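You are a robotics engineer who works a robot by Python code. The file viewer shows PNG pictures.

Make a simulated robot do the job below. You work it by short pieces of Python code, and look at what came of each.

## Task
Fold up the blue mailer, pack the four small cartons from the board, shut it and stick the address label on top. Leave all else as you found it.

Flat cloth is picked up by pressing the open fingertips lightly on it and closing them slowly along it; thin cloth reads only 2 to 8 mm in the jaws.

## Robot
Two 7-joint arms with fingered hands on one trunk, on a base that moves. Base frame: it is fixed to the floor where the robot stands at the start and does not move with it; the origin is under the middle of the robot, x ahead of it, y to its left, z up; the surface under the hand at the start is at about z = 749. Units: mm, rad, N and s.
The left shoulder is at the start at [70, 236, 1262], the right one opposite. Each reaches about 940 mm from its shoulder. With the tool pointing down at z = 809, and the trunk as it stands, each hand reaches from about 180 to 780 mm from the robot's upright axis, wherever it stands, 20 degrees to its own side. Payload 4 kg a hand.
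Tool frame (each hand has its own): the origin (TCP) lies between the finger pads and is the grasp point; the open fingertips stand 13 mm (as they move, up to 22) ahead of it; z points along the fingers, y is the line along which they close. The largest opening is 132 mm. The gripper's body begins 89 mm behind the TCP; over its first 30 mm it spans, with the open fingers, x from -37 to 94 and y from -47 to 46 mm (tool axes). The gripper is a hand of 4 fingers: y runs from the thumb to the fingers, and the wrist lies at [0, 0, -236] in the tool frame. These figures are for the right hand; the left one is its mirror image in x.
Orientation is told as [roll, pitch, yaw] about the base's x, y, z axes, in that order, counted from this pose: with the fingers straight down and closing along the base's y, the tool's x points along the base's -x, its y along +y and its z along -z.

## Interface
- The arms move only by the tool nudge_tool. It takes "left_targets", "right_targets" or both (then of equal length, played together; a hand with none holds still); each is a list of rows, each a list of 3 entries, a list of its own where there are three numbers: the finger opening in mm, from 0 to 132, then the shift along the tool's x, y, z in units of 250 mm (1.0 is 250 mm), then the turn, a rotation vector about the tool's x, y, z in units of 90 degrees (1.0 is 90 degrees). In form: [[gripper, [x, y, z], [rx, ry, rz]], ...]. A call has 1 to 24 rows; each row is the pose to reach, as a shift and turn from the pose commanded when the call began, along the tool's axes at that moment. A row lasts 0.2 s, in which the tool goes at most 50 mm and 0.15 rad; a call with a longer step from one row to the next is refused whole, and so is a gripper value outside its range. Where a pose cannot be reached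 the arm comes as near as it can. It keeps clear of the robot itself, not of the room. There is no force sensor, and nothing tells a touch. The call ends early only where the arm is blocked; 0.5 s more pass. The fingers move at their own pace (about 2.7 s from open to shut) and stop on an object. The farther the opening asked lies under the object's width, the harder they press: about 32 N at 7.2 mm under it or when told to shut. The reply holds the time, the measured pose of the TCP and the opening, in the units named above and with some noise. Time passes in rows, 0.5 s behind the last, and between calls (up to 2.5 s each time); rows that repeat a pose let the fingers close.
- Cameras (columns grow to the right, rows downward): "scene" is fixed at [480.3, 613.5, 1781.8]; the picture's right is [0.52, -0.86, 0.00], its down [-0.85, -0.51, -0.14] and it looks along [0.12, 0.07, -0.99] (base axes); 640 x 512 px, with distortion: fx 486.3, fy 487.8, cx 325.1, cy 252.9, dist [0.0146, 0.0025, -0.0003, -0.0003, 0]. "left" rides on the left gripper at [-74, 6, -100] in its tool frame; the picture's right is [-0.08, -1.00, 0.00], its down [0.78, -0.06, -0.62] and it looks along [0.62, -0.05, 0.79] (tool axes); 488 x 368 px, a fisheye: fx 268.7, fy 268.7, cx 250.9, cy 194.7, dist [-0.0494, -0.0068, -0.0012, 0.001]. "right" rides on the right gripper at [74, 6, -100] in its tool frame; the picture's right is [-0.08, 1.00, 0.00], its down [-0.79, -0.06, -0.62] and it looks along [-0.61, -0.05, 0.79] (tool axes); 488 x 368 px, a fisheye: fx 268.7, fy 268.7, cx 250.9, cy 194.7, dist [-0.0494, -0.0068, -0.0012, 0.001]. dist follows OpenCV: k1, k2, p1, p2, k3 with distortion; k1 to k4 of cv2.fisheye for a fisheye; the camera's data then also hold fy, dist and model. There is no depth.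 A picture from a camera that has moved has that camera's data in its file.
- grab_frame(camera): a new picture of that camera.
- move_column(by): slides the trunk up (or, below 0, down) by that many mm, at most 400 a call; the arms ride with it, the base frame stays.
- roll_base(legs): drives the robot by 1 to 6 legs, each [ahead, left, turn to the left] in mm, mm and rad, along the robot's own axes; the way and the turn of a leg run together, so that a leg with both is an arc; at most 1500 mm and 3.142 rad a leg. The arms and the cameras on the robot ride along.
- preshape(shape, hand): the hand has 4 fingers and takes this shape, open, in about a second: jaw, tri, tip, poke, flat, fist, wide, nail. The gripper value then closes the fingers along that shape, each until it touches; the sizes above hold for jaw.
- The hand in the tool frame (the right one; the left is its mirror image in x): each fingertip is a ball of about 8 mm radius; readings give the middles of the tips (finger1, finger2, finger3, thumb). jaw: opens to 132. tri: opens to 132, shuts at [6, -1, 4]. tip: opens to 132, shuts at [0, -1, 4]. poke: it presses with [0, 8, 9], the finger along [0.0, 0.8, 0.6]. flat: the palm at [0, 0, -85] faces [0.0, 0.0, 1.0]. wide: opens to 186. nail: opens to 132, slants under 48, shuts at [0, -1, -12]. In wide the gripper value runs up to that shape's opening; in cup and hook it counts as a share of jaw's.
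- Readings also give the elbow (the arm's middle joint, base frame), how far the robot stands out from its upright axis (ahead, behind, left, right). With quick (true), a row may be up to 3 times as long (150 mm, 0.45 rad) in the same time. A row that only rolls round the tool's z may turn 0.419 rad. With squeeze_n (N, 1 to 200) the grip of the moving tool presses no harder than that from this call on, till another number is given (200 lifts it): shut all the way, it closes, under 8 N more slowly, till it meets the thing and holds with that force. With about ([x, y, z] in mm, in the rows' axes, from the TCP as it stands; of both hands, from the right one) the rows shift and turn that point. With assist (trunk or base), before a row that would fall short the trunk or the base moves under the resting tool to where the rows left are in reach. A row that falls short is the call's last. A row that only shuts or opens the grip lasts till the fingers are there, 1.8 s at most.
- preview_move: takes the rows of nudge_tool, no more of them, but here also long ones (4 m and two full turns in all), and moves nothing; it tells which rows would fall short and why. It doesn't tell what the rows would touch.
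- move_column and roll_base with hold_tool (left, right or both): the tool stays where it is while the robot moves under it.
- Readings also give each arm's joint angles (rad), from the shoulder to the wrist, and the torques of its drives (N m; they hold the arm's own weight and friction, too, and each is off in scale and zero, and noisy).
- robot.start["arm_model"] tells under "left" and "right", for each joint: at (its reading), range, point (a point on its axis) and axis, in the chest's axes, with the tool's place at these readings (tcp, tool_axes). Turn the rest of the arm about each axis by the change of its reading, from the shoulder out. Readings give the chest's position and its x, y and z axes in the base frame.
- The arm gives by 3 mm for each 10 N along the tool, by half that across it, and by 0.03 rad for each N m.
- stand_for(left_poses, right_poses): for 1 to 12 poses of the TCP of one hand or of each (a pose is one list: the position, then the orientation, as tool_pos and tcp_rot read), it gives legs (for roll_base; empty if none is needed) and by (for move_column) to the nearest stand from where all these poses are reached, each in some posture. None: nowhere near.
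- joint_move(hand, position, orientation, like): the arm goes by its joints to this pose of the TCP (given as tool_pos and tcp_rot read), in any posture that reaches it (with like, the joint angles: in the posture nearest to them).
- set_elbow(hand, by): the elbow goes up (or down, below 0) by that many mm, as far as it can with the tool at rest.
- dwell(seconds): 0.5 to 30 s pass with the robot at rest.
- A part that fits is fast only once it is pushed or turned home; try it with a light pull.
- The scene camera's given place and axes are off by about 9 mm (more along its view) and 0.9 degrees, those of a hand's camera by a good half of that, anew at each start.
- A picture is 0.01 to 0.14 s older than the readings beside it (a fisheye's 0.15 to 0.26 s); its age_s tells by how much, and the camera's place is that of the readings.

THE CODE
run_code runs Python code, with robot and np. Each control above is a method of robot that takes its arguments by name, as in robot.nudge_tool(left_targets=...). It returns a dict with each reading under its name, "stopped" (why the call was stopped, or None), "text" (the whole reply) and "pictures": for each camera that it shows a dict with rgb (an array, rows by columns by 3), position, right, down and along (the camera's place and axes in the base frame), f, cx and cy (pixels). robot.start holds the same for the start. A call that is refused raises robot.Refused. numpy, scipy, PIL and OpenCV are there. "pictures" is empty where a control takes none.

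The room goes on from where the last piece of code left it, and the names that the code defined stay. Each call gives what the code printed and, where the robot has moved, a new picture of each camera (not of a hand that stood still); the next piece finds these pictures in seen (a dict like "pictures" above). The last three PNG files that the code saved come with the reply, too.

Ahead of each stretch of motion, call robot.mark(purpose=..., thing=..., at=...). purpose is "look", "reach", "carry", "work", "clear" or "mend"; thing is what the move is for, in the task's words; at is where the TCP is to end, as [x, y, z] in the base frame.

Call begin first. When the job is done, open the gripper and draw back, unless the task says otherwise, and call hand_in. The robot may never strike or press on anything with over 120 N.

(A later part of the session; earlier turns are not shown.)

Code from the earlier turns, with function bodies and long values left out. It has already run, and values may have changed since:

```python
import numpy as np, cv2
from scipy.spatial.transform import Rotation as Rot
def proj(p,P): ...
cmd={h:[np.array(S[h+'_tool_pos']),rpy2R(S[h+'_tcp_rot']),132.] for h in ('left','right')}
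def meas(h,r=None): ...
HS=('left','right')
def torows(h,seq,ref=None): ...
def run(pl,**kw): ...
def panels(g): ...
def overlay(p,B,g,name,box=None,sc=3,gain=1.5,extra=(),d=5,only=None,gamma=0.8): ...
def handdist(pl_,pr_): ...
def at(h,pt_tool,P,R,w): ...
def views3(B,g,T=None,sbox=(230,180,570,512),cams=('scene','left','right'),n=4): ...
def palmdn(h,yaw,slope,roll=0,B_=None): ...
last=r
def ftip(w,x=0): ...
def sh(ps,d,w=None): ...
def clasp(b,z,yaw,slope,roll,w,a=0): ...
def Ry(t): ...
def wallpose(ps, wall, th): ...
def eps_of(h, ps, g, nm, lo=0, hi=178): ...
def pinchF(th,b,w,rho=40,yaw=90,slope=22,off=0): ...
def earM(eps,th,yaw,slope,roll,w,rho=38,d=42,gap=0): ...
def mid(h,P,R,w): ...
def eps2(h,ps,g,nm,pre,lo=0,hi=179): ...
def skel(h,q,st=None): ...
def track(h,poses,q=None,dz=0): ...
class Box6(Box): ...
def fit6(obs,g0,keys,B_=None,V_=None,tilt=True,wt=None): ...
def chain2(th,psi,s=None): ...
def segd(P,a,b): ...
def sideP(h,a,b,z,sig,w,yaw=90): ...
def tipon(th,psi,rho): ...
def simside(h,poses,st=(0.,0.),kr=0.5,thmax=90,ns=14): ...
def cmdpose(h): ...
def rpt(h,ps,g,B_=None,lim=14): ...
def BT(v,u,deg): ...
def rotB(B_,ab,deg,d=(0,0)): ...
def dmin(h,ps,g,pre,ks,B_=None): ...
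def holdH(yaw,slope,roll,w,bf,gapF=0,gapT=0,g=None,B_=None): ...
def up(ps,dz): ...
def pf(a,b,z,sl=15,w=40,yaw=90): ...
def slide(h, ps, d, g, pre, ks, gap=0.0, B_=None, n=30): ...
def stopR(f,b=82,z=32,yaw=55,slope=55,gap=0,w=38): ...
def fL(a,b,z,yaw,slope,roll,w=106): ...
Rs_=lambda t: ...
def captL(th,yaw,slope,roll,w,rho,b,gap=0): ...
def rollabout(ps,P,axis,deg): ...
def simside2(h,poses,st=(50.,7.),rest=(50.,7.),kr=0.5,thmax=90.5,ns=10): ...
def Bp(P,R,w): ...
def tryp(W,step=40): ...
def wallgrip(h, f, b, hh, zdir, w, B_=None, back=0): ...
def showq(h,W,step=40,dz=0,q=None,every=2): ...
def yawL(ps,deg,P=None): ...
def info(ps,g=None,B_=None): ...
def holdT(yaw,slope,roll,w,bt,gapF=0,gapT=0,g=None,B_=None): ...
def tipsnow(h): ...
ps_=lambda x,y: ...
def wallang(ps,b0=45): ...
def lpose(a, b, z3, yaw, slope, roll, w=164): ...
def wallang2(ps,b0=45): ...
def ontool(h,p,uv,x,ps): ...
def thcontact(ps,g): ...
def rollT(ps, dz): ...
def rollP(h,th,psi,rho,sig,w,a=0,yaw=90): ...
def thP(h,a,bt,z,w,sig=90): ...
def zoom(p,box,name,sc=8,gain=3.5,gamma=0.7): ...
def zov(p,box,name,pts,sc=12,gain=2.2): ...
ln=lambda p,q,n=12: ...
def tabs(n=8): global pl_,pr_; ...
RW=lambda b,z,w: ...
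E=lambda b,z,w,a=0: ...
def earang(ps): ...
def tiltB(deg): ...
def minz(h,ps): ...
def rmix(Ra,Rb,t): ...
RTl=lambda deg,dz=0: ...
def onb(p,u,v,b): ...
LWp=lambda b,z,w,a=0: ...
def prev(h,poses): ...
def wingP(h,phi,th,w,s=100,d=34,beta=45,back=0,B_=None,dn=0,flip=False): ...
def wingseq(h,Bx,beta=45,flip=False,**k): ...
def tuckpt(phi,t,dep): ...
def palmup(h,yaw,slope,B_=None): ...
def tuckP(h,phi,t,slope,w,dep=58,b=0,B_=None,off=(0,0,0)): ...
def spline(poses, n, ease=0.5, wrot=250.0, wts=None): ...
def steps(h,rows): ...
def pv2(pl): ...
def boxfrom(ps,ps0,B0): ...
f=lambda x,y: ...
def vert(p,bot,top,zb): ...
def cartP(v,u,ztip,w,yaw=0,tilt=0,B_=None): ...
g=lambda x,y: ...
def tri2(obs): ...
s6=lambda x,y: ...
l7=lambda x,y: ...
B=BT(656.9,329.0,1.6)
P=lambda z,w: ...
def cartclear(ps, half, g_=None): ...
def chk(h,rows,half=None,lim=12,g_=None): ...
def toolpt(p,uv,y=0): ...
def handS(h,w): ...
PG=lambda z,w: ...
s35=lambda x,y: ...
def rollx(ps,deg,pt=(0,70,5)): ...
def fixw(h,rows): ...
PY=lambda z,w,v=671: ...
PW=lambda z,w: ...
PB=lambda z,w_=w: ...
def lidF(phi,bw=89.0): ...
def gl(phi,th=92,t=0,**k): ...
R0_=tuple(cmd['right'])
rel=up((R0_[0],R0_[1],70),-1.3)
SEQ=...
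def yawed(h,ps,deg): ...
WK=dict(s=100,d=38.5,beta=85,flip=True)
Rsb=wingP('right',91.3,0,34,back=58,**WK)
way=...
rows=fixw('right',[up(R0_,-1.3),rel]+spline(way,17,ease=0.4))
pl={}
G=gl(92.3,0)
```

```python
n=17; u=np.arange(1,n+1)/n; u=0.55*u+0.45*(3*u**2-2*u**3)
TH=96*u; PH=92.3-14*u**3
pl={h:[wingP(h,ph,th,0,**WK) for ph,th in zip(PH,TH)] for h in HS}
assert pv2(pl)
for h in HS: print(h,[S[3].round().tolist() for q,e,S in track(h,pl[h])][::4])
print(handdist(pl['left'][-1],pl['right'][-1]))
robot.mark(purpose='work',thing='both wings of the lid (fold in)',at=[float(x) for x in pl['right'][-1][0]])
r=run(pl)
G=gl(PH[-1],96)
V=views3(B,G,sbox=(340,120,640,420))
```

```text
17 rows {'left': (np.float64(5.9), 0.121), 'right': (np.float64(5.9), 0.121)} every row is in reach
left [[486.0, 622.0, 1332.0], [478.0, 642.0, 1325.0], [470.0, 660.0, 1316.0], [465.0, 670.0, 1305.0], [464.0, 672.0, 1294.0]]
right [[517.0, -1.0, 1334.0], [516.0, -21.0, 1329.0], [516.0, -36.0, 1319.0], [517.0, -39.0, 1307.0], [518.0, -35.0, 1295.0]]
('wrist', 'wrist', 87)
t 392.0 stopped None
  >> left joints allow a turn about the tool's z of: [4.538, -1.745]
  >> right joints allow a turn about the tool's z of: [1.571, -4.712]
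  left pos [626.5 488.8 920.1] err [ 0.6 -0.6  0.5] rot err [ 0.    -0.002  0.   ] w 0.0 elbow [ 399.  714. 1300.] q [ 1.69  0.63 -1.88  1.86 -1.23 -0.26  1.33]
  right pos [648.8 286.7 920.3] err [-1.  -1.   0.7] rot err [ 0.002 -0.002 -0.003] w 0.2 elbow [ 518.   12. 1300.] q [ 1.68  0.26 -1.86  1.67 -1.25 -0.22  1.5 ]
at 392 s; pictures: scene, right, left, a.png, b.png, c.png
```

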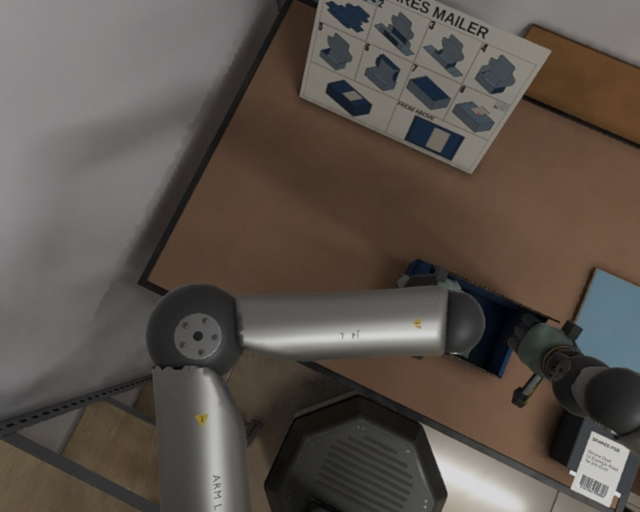

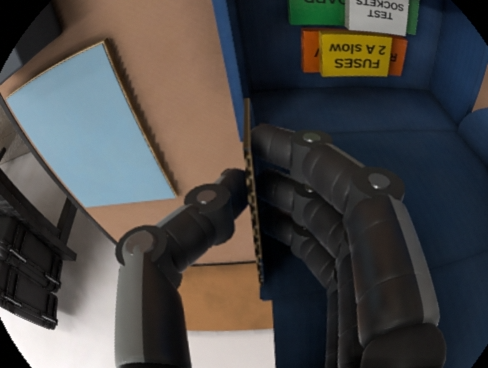

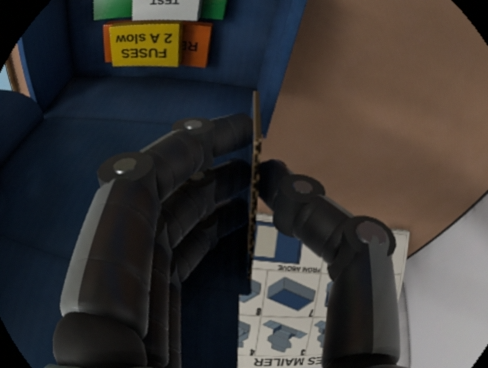

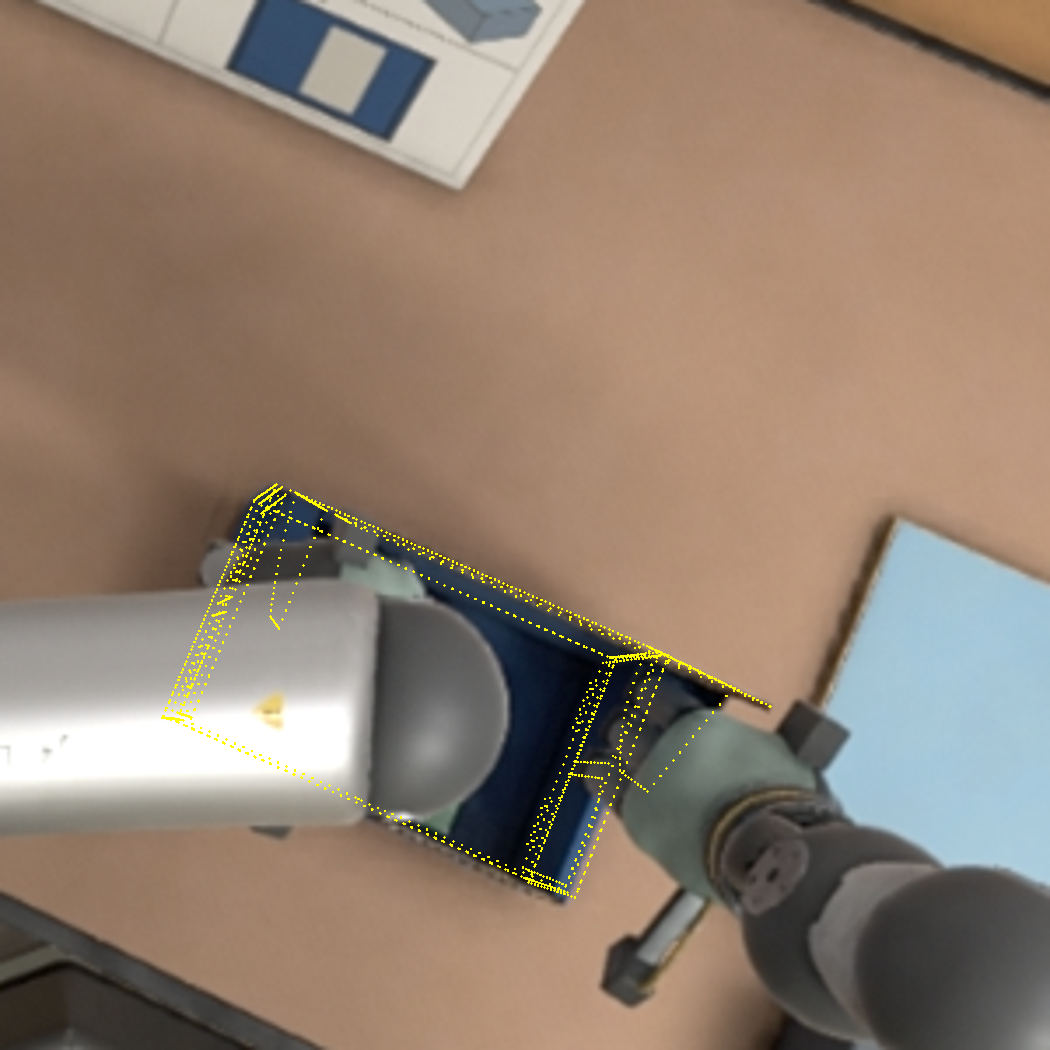

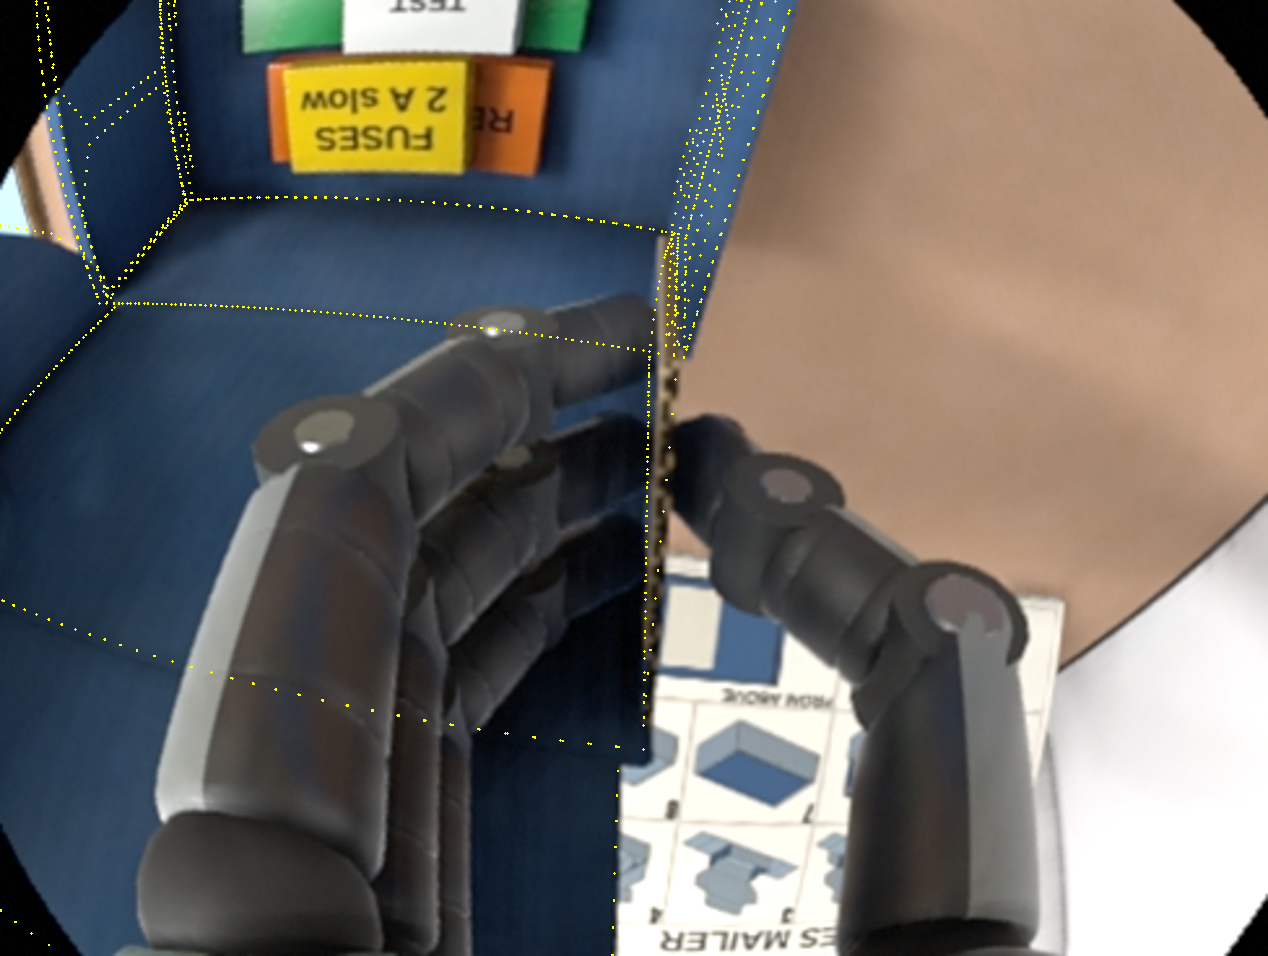

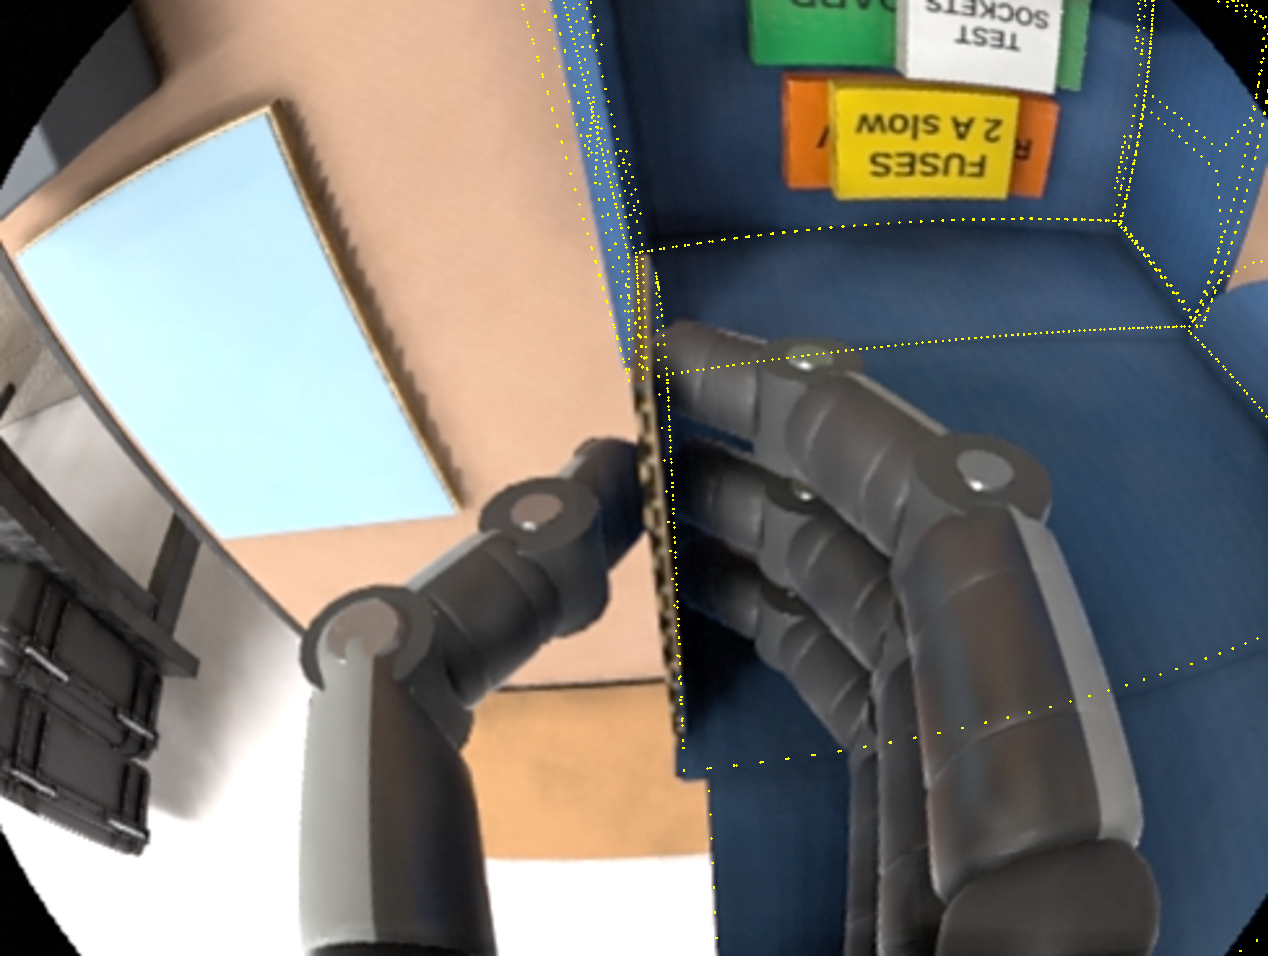

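```python
n=6; u=np.arange(1,n+1)/n; u=0.6*u+0.4*(3*u**2-2*u**3)
PH=78.3+(54-78.3)*u
pl={h:[wingP(h,ph,96.5,0,**WK) for ph in PH] for h in HS}
assert pv2(pl)
robot.mark(purpose='work',thing='lid (swing down, wings inside)',at=[float(x) for x in wingP('right',41,91,0,**WK)[0]])
r=run(pl)
G=gl(54,96.5)
V=views3(B,G,sbox=(340,120,640,420))
```

```text
6 rows {'left': (np.float64(9.3), 0.083), 'right': (np.float64(9.3), 0.083)} every row is in reach
t 393.6 stopped None
  >> left joints allow a turn about the tool's z of: [4.712, -1.745]
  >> right joints allow a turn about the tool's z of: [1.222, -5.236]
  left pos [593.7 484.3 886.5] err [ 1.2 -0.8 -0.5] rot err [-0.005  0.002  0.006] w 1.1 elbow [ 387.  729. 1253.] q [ 1.55  0.69 -2.02  2.16 -1.04 -0.97  1.48]
  right pos [614.2 285.2 887.1] err [-2.2  1.1  0.1] rot err [0.001 0.003 0.001] w 0.8 elbow [ 518.   35. 1265.] q [ 1.59  0.18 -2.03  1.95 -1.3  -0.85  1.92]
at 394 s; pictures: scene, right, left, a.png, b.png, c.png
```

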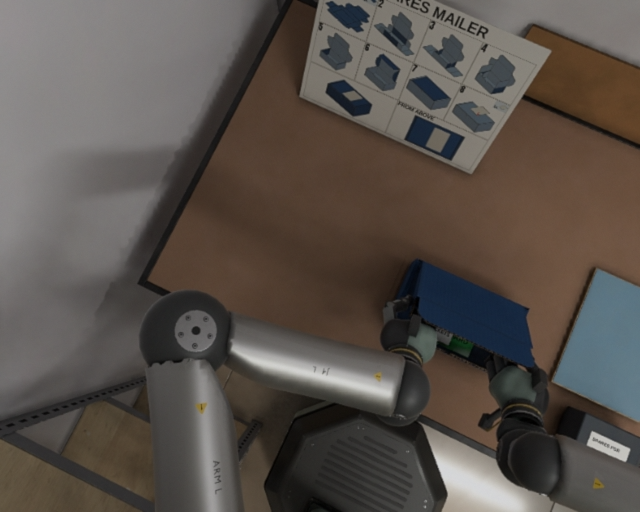

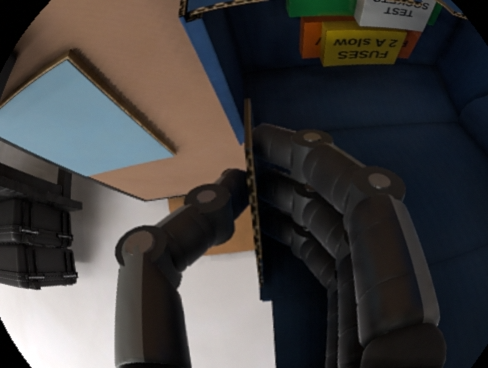

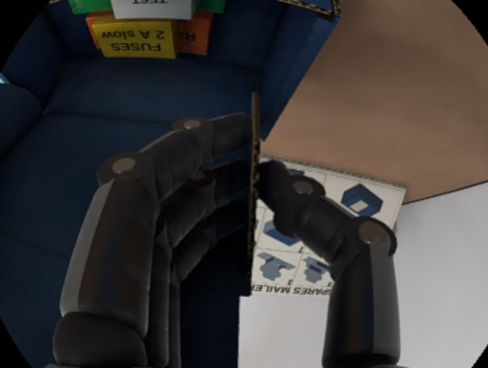

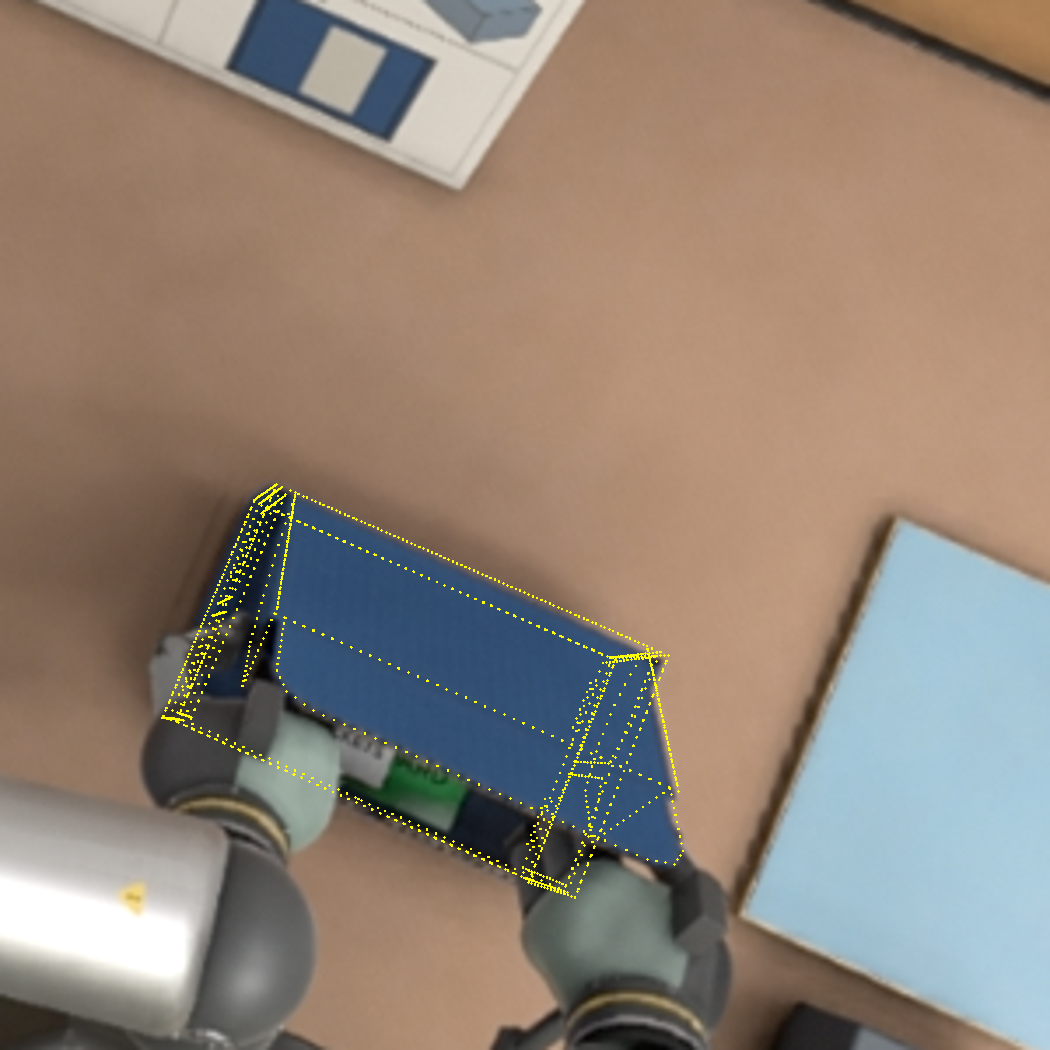

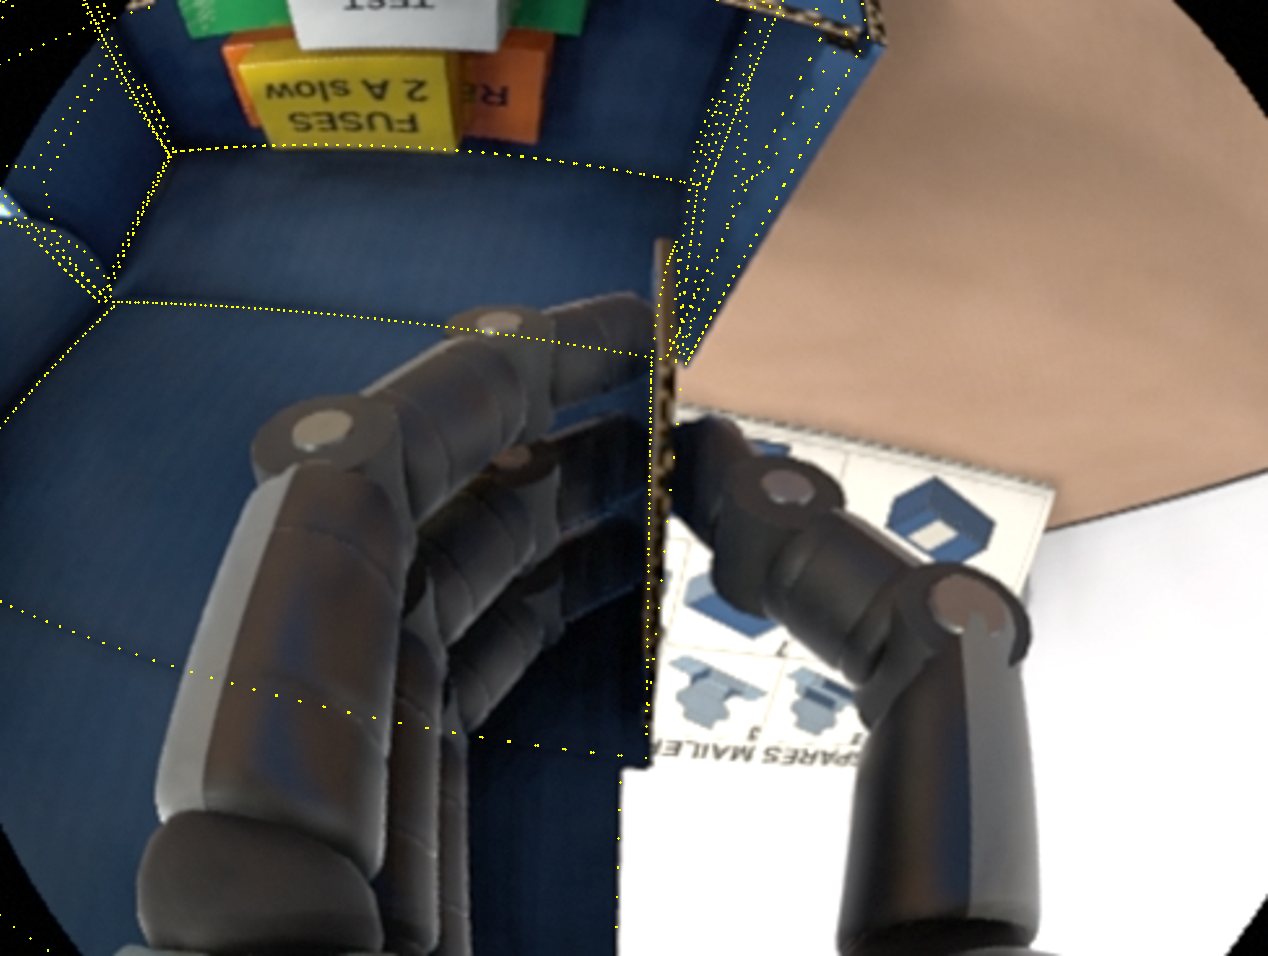

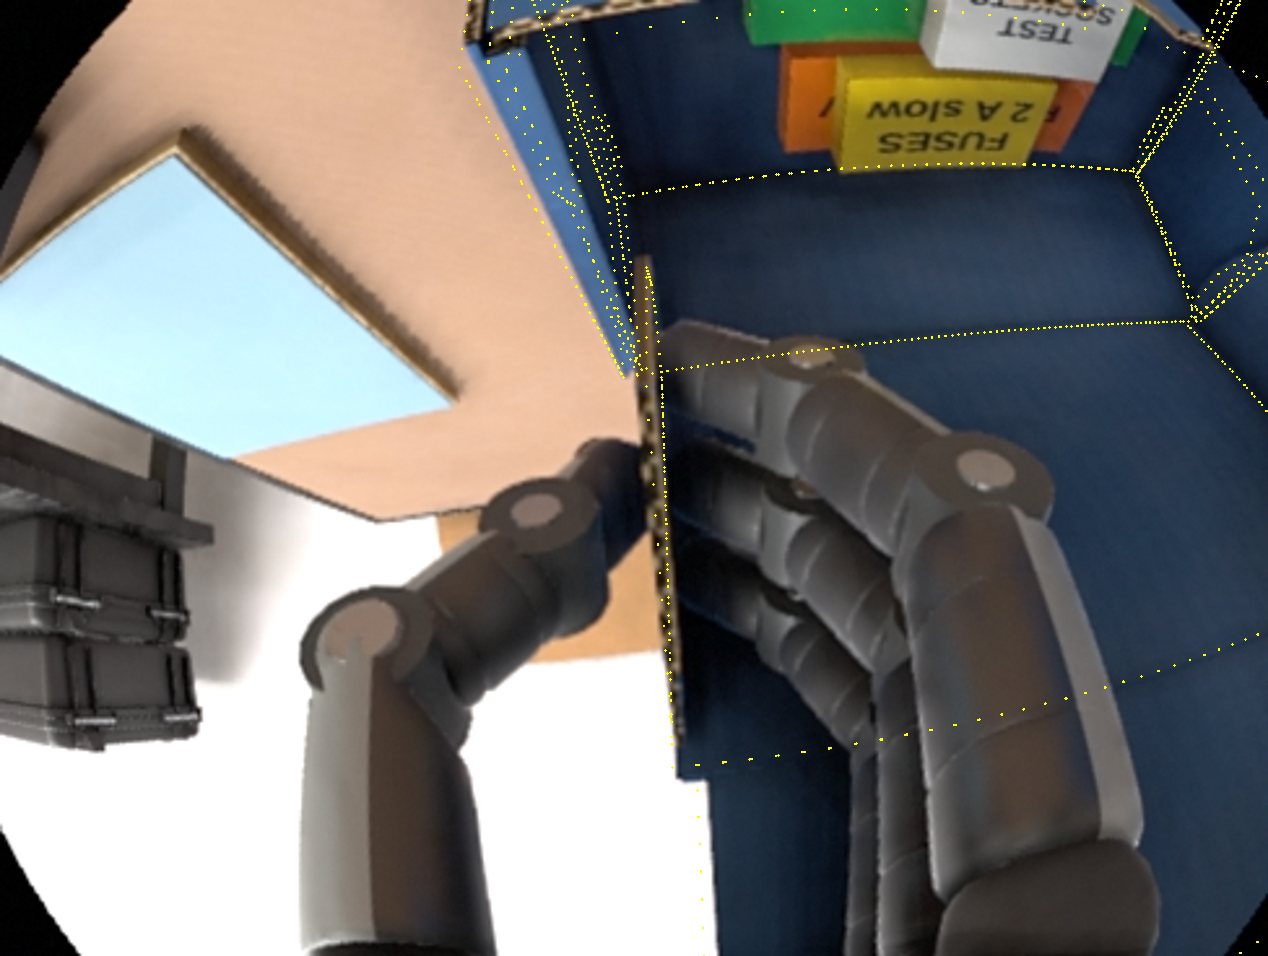

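```python
low=[(51.5,96.5),(48,96),(44.5,94.5),(42,92.5),(41,91)]
plA={h:[wingP(h,ph,th,0,**WK) for ph,th in low] for h in HS}
Wend={h:plA[h][-1] for h in HS}
def outw(h,ps,db,dz=0): return sh(ps,(0,db*(1 if h=='left' else -1),dz))
HR=lambda z,b=119.5,a=-30:at('right',ftip(24),B.p(a,-b,z),palmdn('right',90,57),24)
TL0=tuckP('left',41,0,90,66,b=8,off=(0,0,16))
plB={}
o=(Wend['right'][0],Wend['right'][1],24)
w1=yawed('right',wingP('right',41,90,24,back=26,**WK),6); w2=outw('right',yawed('right',wingP('right',41,90,24,back=50,**WK),16),4)
w3=(B.p(-64,-160,143),rmix(w2[1],HR(100)[1],0.55),24)
plB['right']=[o]+spline([o,w1,w2,w3,HR(104,126)],20,ease=0.3)
o=(Wend['left'][0],Wend['left'][1],24)
l1=yawed('left',wingP('left',41,90,24,back=26,**WK),3); l2=outw('left',yawed('left',wingP('left',41,90,24,back=50,**WK),8),4)
l3=(B.p(-76,152,178),rmix(l2[1],TL0[1],0.25),30); l4=(B.p(-60,132,240),rmix(l2[1],TL0[1],0.6),48); l5=(B.p(-32,50,250),rmix(l2[1],TL0[1],0.92),62)
plB['left']=fixw('left',[o]+spline([o,l1,l2,l3,l4,l5,TL0],20,ease=0.2))
for h in HS:
    print(h); chk(h,plB[h],lim=9,g_=gl(41,88))
    pr=[plA[h][-1]]+plB[h]; print(max(np.linalg.norm(a[0]-b[0]) for a,b in zip(pr[1:],pr[:-1])),max(Rot.from_matrix(a[1]@b[1].T).magnitude() for a,b in zip(pr[1:],pr[:-1])))
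idx=list(range(1,21,1))[:19]+[20]
allr={h:plA[h][1::2]+[plA[h][-1]]+[plB[h][i] for i in idx] for h in HS}
print(robot.preview_move(left_targets=torows('left',allr['left']),right_targets=torows('right',allr['right']))['text'][:600])
```

```text
left
0 [-32. 105. 115.] blk/t:4 f3/l:6 None
1 [-48. 105. 127.] f3tip/l:8 f3/t:9 None
4 [-76. 123. 158.] f3tip/t:8 None
5 [-76. 137. 165.] f3/t:7 None
6 [-76. 149. 172.] f3/t:8 None
7 [-76. 152. 181.] f3/t:8 None
8 [-75. 151. 192.] f3/t:6 None
9 [-72. 148. 206.] f3tip/t:5 None
10 [-69. 144. 219.] f3tip/t:9 None
23.230234792220156 0.10527172689798878
right
0 [ -32. -105.  115.] blk/t:4 f3/l:6 None
1 [ -42. -105.  122.] f3tip/l:8 f3/t:9 None
8 [ -72. -130.  144.] f3/t:7 None
9 [ -71. -140.  144.] f3/t:6 None
10 [ -70. -148.  144.] f3/t:9 None
20 [ -30. -145.   97.] f2/wR:6 None
12.309601806041602 0.07734769161767961
every row is in reach
left fingertips at the last pose, as now bent (base frame): [[585.0, 413.0, 977.0], [589.0, 390.0, 977.0], [593.0, 367.0, 977.0], [605.0, 392.0, 979.0]]
right fingertips at the last pose, as now bent (base frame): [[588.0, 245.0, 846.0], [610.0, 248.0, 846.0], [633.0, 251.0, 847.0], [612.0, 233.0, 839.0]]
at 394 s; pictures: scene
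```

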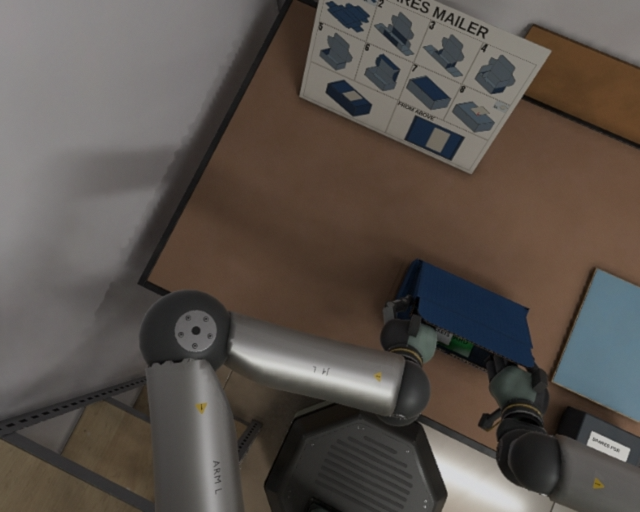

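```python
assert pv2(plA)
r=run(plA)
assert not r['stopped']
plB={}
for h,k in (('left',0.5),('right',1)):
    o=(Wend[h][0],Wend[h][1],24)
    w1=yawed(h,wingP(h,41,90,24,back=26,**WK),6*k); w2=outw(h,yawed(h,wingP(h,41,90,24,back=50,**WK),16*k),4)
    plB[h]=[o]+spline([o,w1,w2],4,ease=0.3)
assert pv2(plB)
robot.mark(purpose='clear',thing='wings of the lid (let go)',at=[float(x) for x in plB['right'][-1][0]])
r=run(plB,squeeze_n=200)
G=gl(41,88)
V=views3(B,G,sbox=(340,170,600,430))
```

```text
5 rows {'left': (np.float64(7.0), 0.066), 'right': (np.float64(7.0), 0.066)} every row is in reach
t 395.1 stopped None
  >> left joints allow a turn about the tool's z of: [4.887, -4.887]
  >> right joints allow a turn about the tool's z of: [0.698, -5.411]
  left pos [580.4 487.2 864.1] err [ 0.  -0.2 -0.2] rot err [-0.002  0.002 -0.   ] w 1.1 elbow [ 421.  687. 1279.] q [ 1.68  0.51 -2.52  2.19 -0.42 -1.32  1.23]
  right pos [604.4 278.8 864.9] err [-0.8 -0.2  0.6] rot err [ 0.003 -0.001 -0.002] w 0.3 elbow [ 511.  113. 1251.] q [ 1.57 -0.06 -2.3   1.94 -1.46 -1.09  2.32]
5 rows {'left': (np.float64(14.0), 0.049), 'right': (np.float64(15.6), 0.081)} every row is in reach
t 400.6 stopped None
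  >> left joints allow a turn about the tool's z of: [2.443, -4.712]
  >> right joints allow a turn about the tool's z of: [5.061, -5.061]
  left pos [540.6 488.4 894.6] err [0.9 1.2 0.9] rot err [-0.003  0.01  -0.004] w 25.4 elbow [ 223.  794. 1112.] q [ 0.68  1.02 -1.7   2.34  0.85 -1.08 -0.82]
  right pos [565.2 271.6 894.7] err [-0.3  2.   1. ] rot err [-0.002 -0.    -0.004] w 24.3 elbow [ 508.  103. 1329.] q [ 1.8  -0.04 -2.51  2.22 -0.95 -1.22  1.95]
at 401 s; pictures: scene, right, left, a.png, b.png, c.png
```

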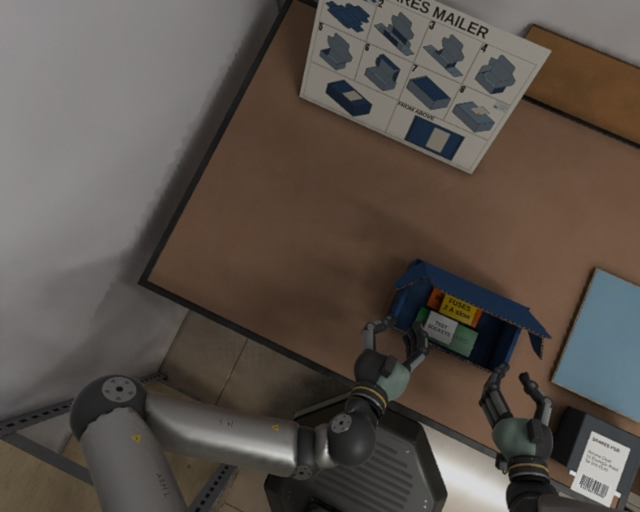

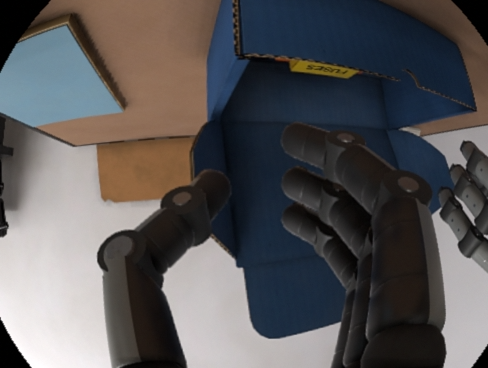

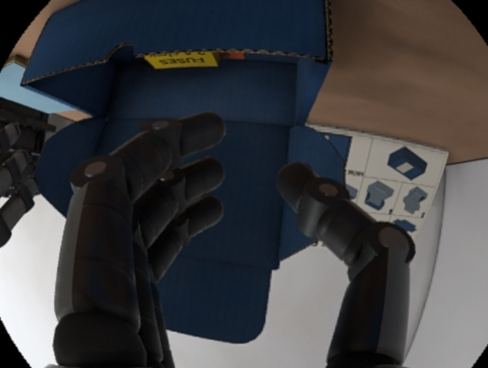

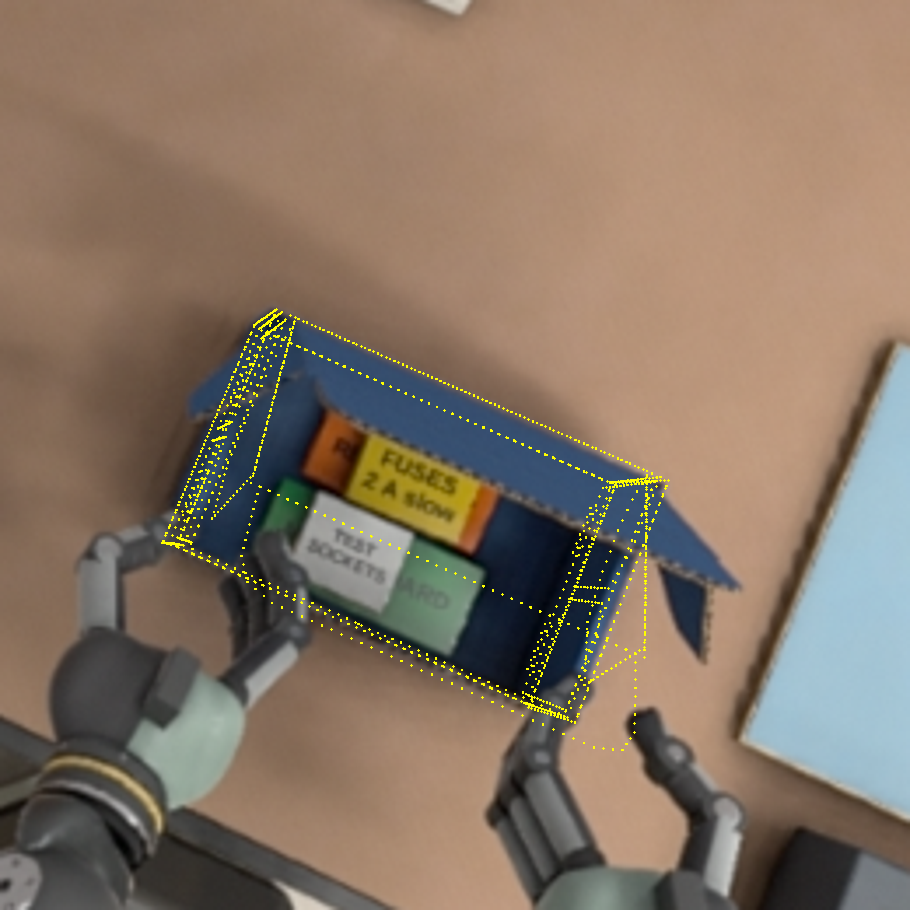

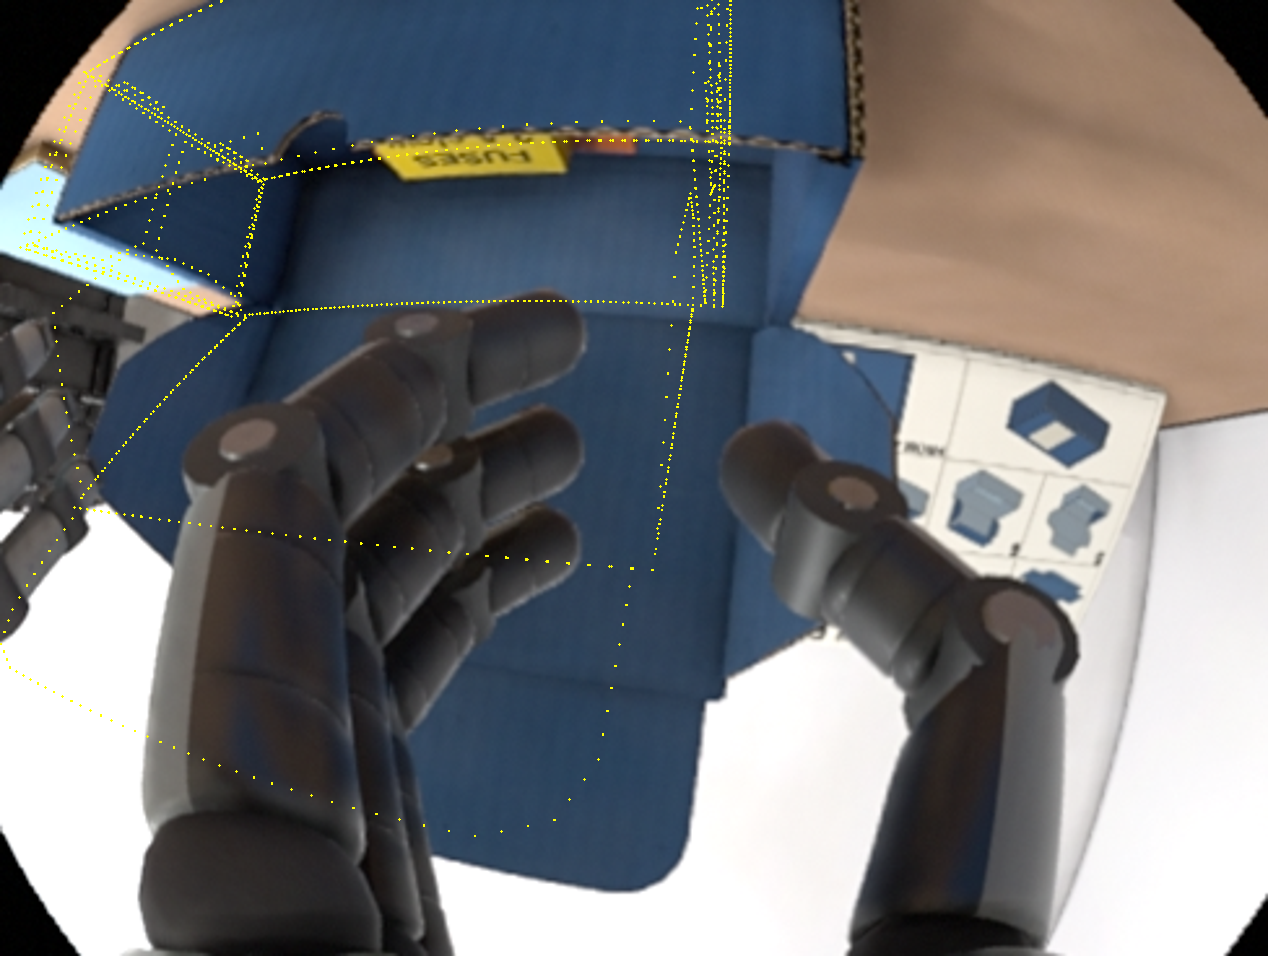

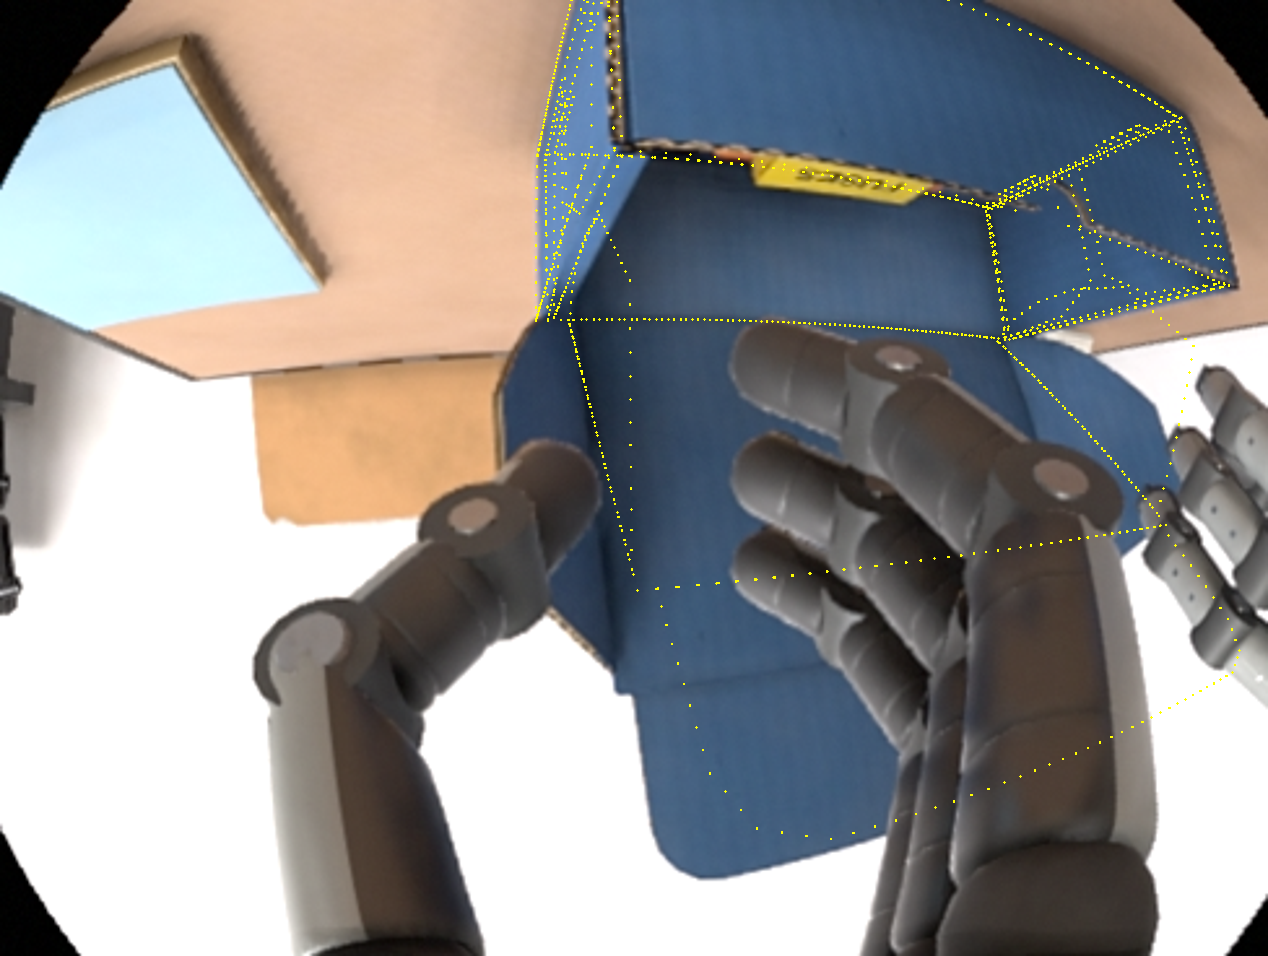

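```python
print(last['text'][:1500])
m=meas('left'); T=np.array([m[0]+m[1]@np.array(x) for x in last['left_fingertips']])
print('L tips in right cam',(proj(V['right'],T)*2.6).round().tolist())
print('L tips in scene',((proj(V['scene'],T)-[340,170])*3.5).round().tolist())
m2=meas('right'); T2=np.array([m2[0]+m2[1]@np.array(x) for x in last['right_fingertips']])
print('R tips in scene',((proj(V['scene'],T2)-[340,170])*3.5).round().tolist(),'in left cam',(proj(V['left'],T2)*2.6).round().tolist())
print('left cam pos from picture',V['left']['position'].round(1),'from reading',(m[0]+m[1]@np.array([-74,6,-100.])).round(1))
r_=robot.grab_frame(camera='left'); pp=r_['pictures']['left']; print({k:(np.round(v,3) if k!='rgb' and not isinstance(v,str) else None) for k,v in pp.items()})
```

```text
time_s: 400.6
left_tool_pos: [540.6, 488.4, 894.6]
left_tcp_rot: [0.005, 0.933, 3.12]
left_width: 25.4
left_shape: wide
left_fingertips: [[-23.5, 20.3, 5.7], [0.2, 20.0, 5.3], [23.1, 20.0, 5.8], [0.2, -22.1, 3.6]]
left_joint angles: [0.684, 1.025, -1.698, 2.34, 0.846, -1.079, -0.824]
left_joint torques: [13.05, 4.45, 6.1, 7.04, 1.05, 0.64, 0.04]
left_elbow: [223.4, 794.2, 1112.0]
right_tool_pos: [565.2, 271.6, 894.7]
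right_tcp_rot: [-0.004, -0.942, 0.397]
right_width: 24.3
right_shape: wide
right_fingertips: [[22.7, 20.3, 5.8], [0.3, 20.2, 5.0], [-22.7, 20.4, 4.5], [-0.2, -21.6, 4.1]]
right_joint angles: [1.803, -0.044, -2.508, 2.22, -0.953, -1.223, 1.946]
right_joint torques: [14.73, 2.18, 2.94, 2.29, -0.2, -0.7, 0.39]
right_elbow: [508.1, 103.4, 1328.9]
left joints allow a turn about the tool's z of: [2.443, -4.712]
right joints allow a turn about the tool's z of: [5.061, -5.061]
trunk travel left (down, up): [-753.0, 187.0]
robot x, y, heading: [74.9, 265.5, 0.103]
stands out: [512.0, 288.0, 588.0, 298.0]
chest position: [78.7, 264.0, 1273.5]
chest axes: [[0.995, 0.1, -0.0013], [-0.1, 0.995, -0.0027], [0.001, 0.0028, 1.0]]
L tips in right cam [[1242.0, 402.0], [1216.0, 459.0], [1187.0, 511.0], [1248.0, 461.0]]
L tips in scene [[224.0, 583.0], [243.0, 561.0], [263.0, 538.0], [173.0, 520.0]]
R tips in scene [[544.0, 732.0], [559.0, 712.0], [574.0, 689.0], [641.0, 725.0]] in left cam [[-3.0, 370.0], [20.0, 432.0], [48.0, 494.0], [-2.0, 437.0]]
left cam pos from picture [418.3 483.6 897.3] from reading [416.1 485.6 894.7]
{'position': array([415.2, 484.5, 895. ]), 'right': array([-0.021,  0.998, -0.065]), 'down': array([-0.031,  0.064,  0.998]), 'along': array([0.999, 0.023, 0.03 ]), 'f': np.float64(268.7), 'cx': np.float64(250.9), 'cy': np.float64(194.7), 'fy': np.float64(268.7), 'dist': array([-0.049, -0.007, -0.001,  0.001]), 'model': None, 'age_s': np.float64(0.203), 'rgb': None}
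at 401 s; pictures: none, as the robot has not moved
```

```python
sA=lambda x,y:(340+x/3.5,170+y/3.5)
zoom(V['scene'],(380,245,565,390),'a.png',7,2.6)
G=gl(68,52)
overlay(V['right'],B,G,'b.png',sc=2.6,gain=1.5)
overlay(V['scene'],B,G,'c.png',box=(380,245,565,390),sc=7,gain=2.0)
print(panels(G)['wR'].round(1),panels(G)['t'].round(1))
```

```text
[[  71.1 -106.6   78.9]
 [  57.3 -116.7   78.7]
 [  41.5 -126.5   84.2]
 [  22.3 -137.    95.9]
 [   0.9 -146.9  115.3]
 [ -16.4 -146.9  157.9]
 [  22.8 -106.6  198.5]] [[  20.2 -102.   204.9]
 [  20.2  102.   204.9]
 [   1.5  102.   251.3]
 [  -3.8   96.   264.3]
 [  -6.    82.   269.8]
 [  -6.   -82.   269.8]
 [  -3.8  -96.   264.3]
 [   1.5 -102.   251.3]]
at 401 s; pictures: a.png, b.png, c.png
```

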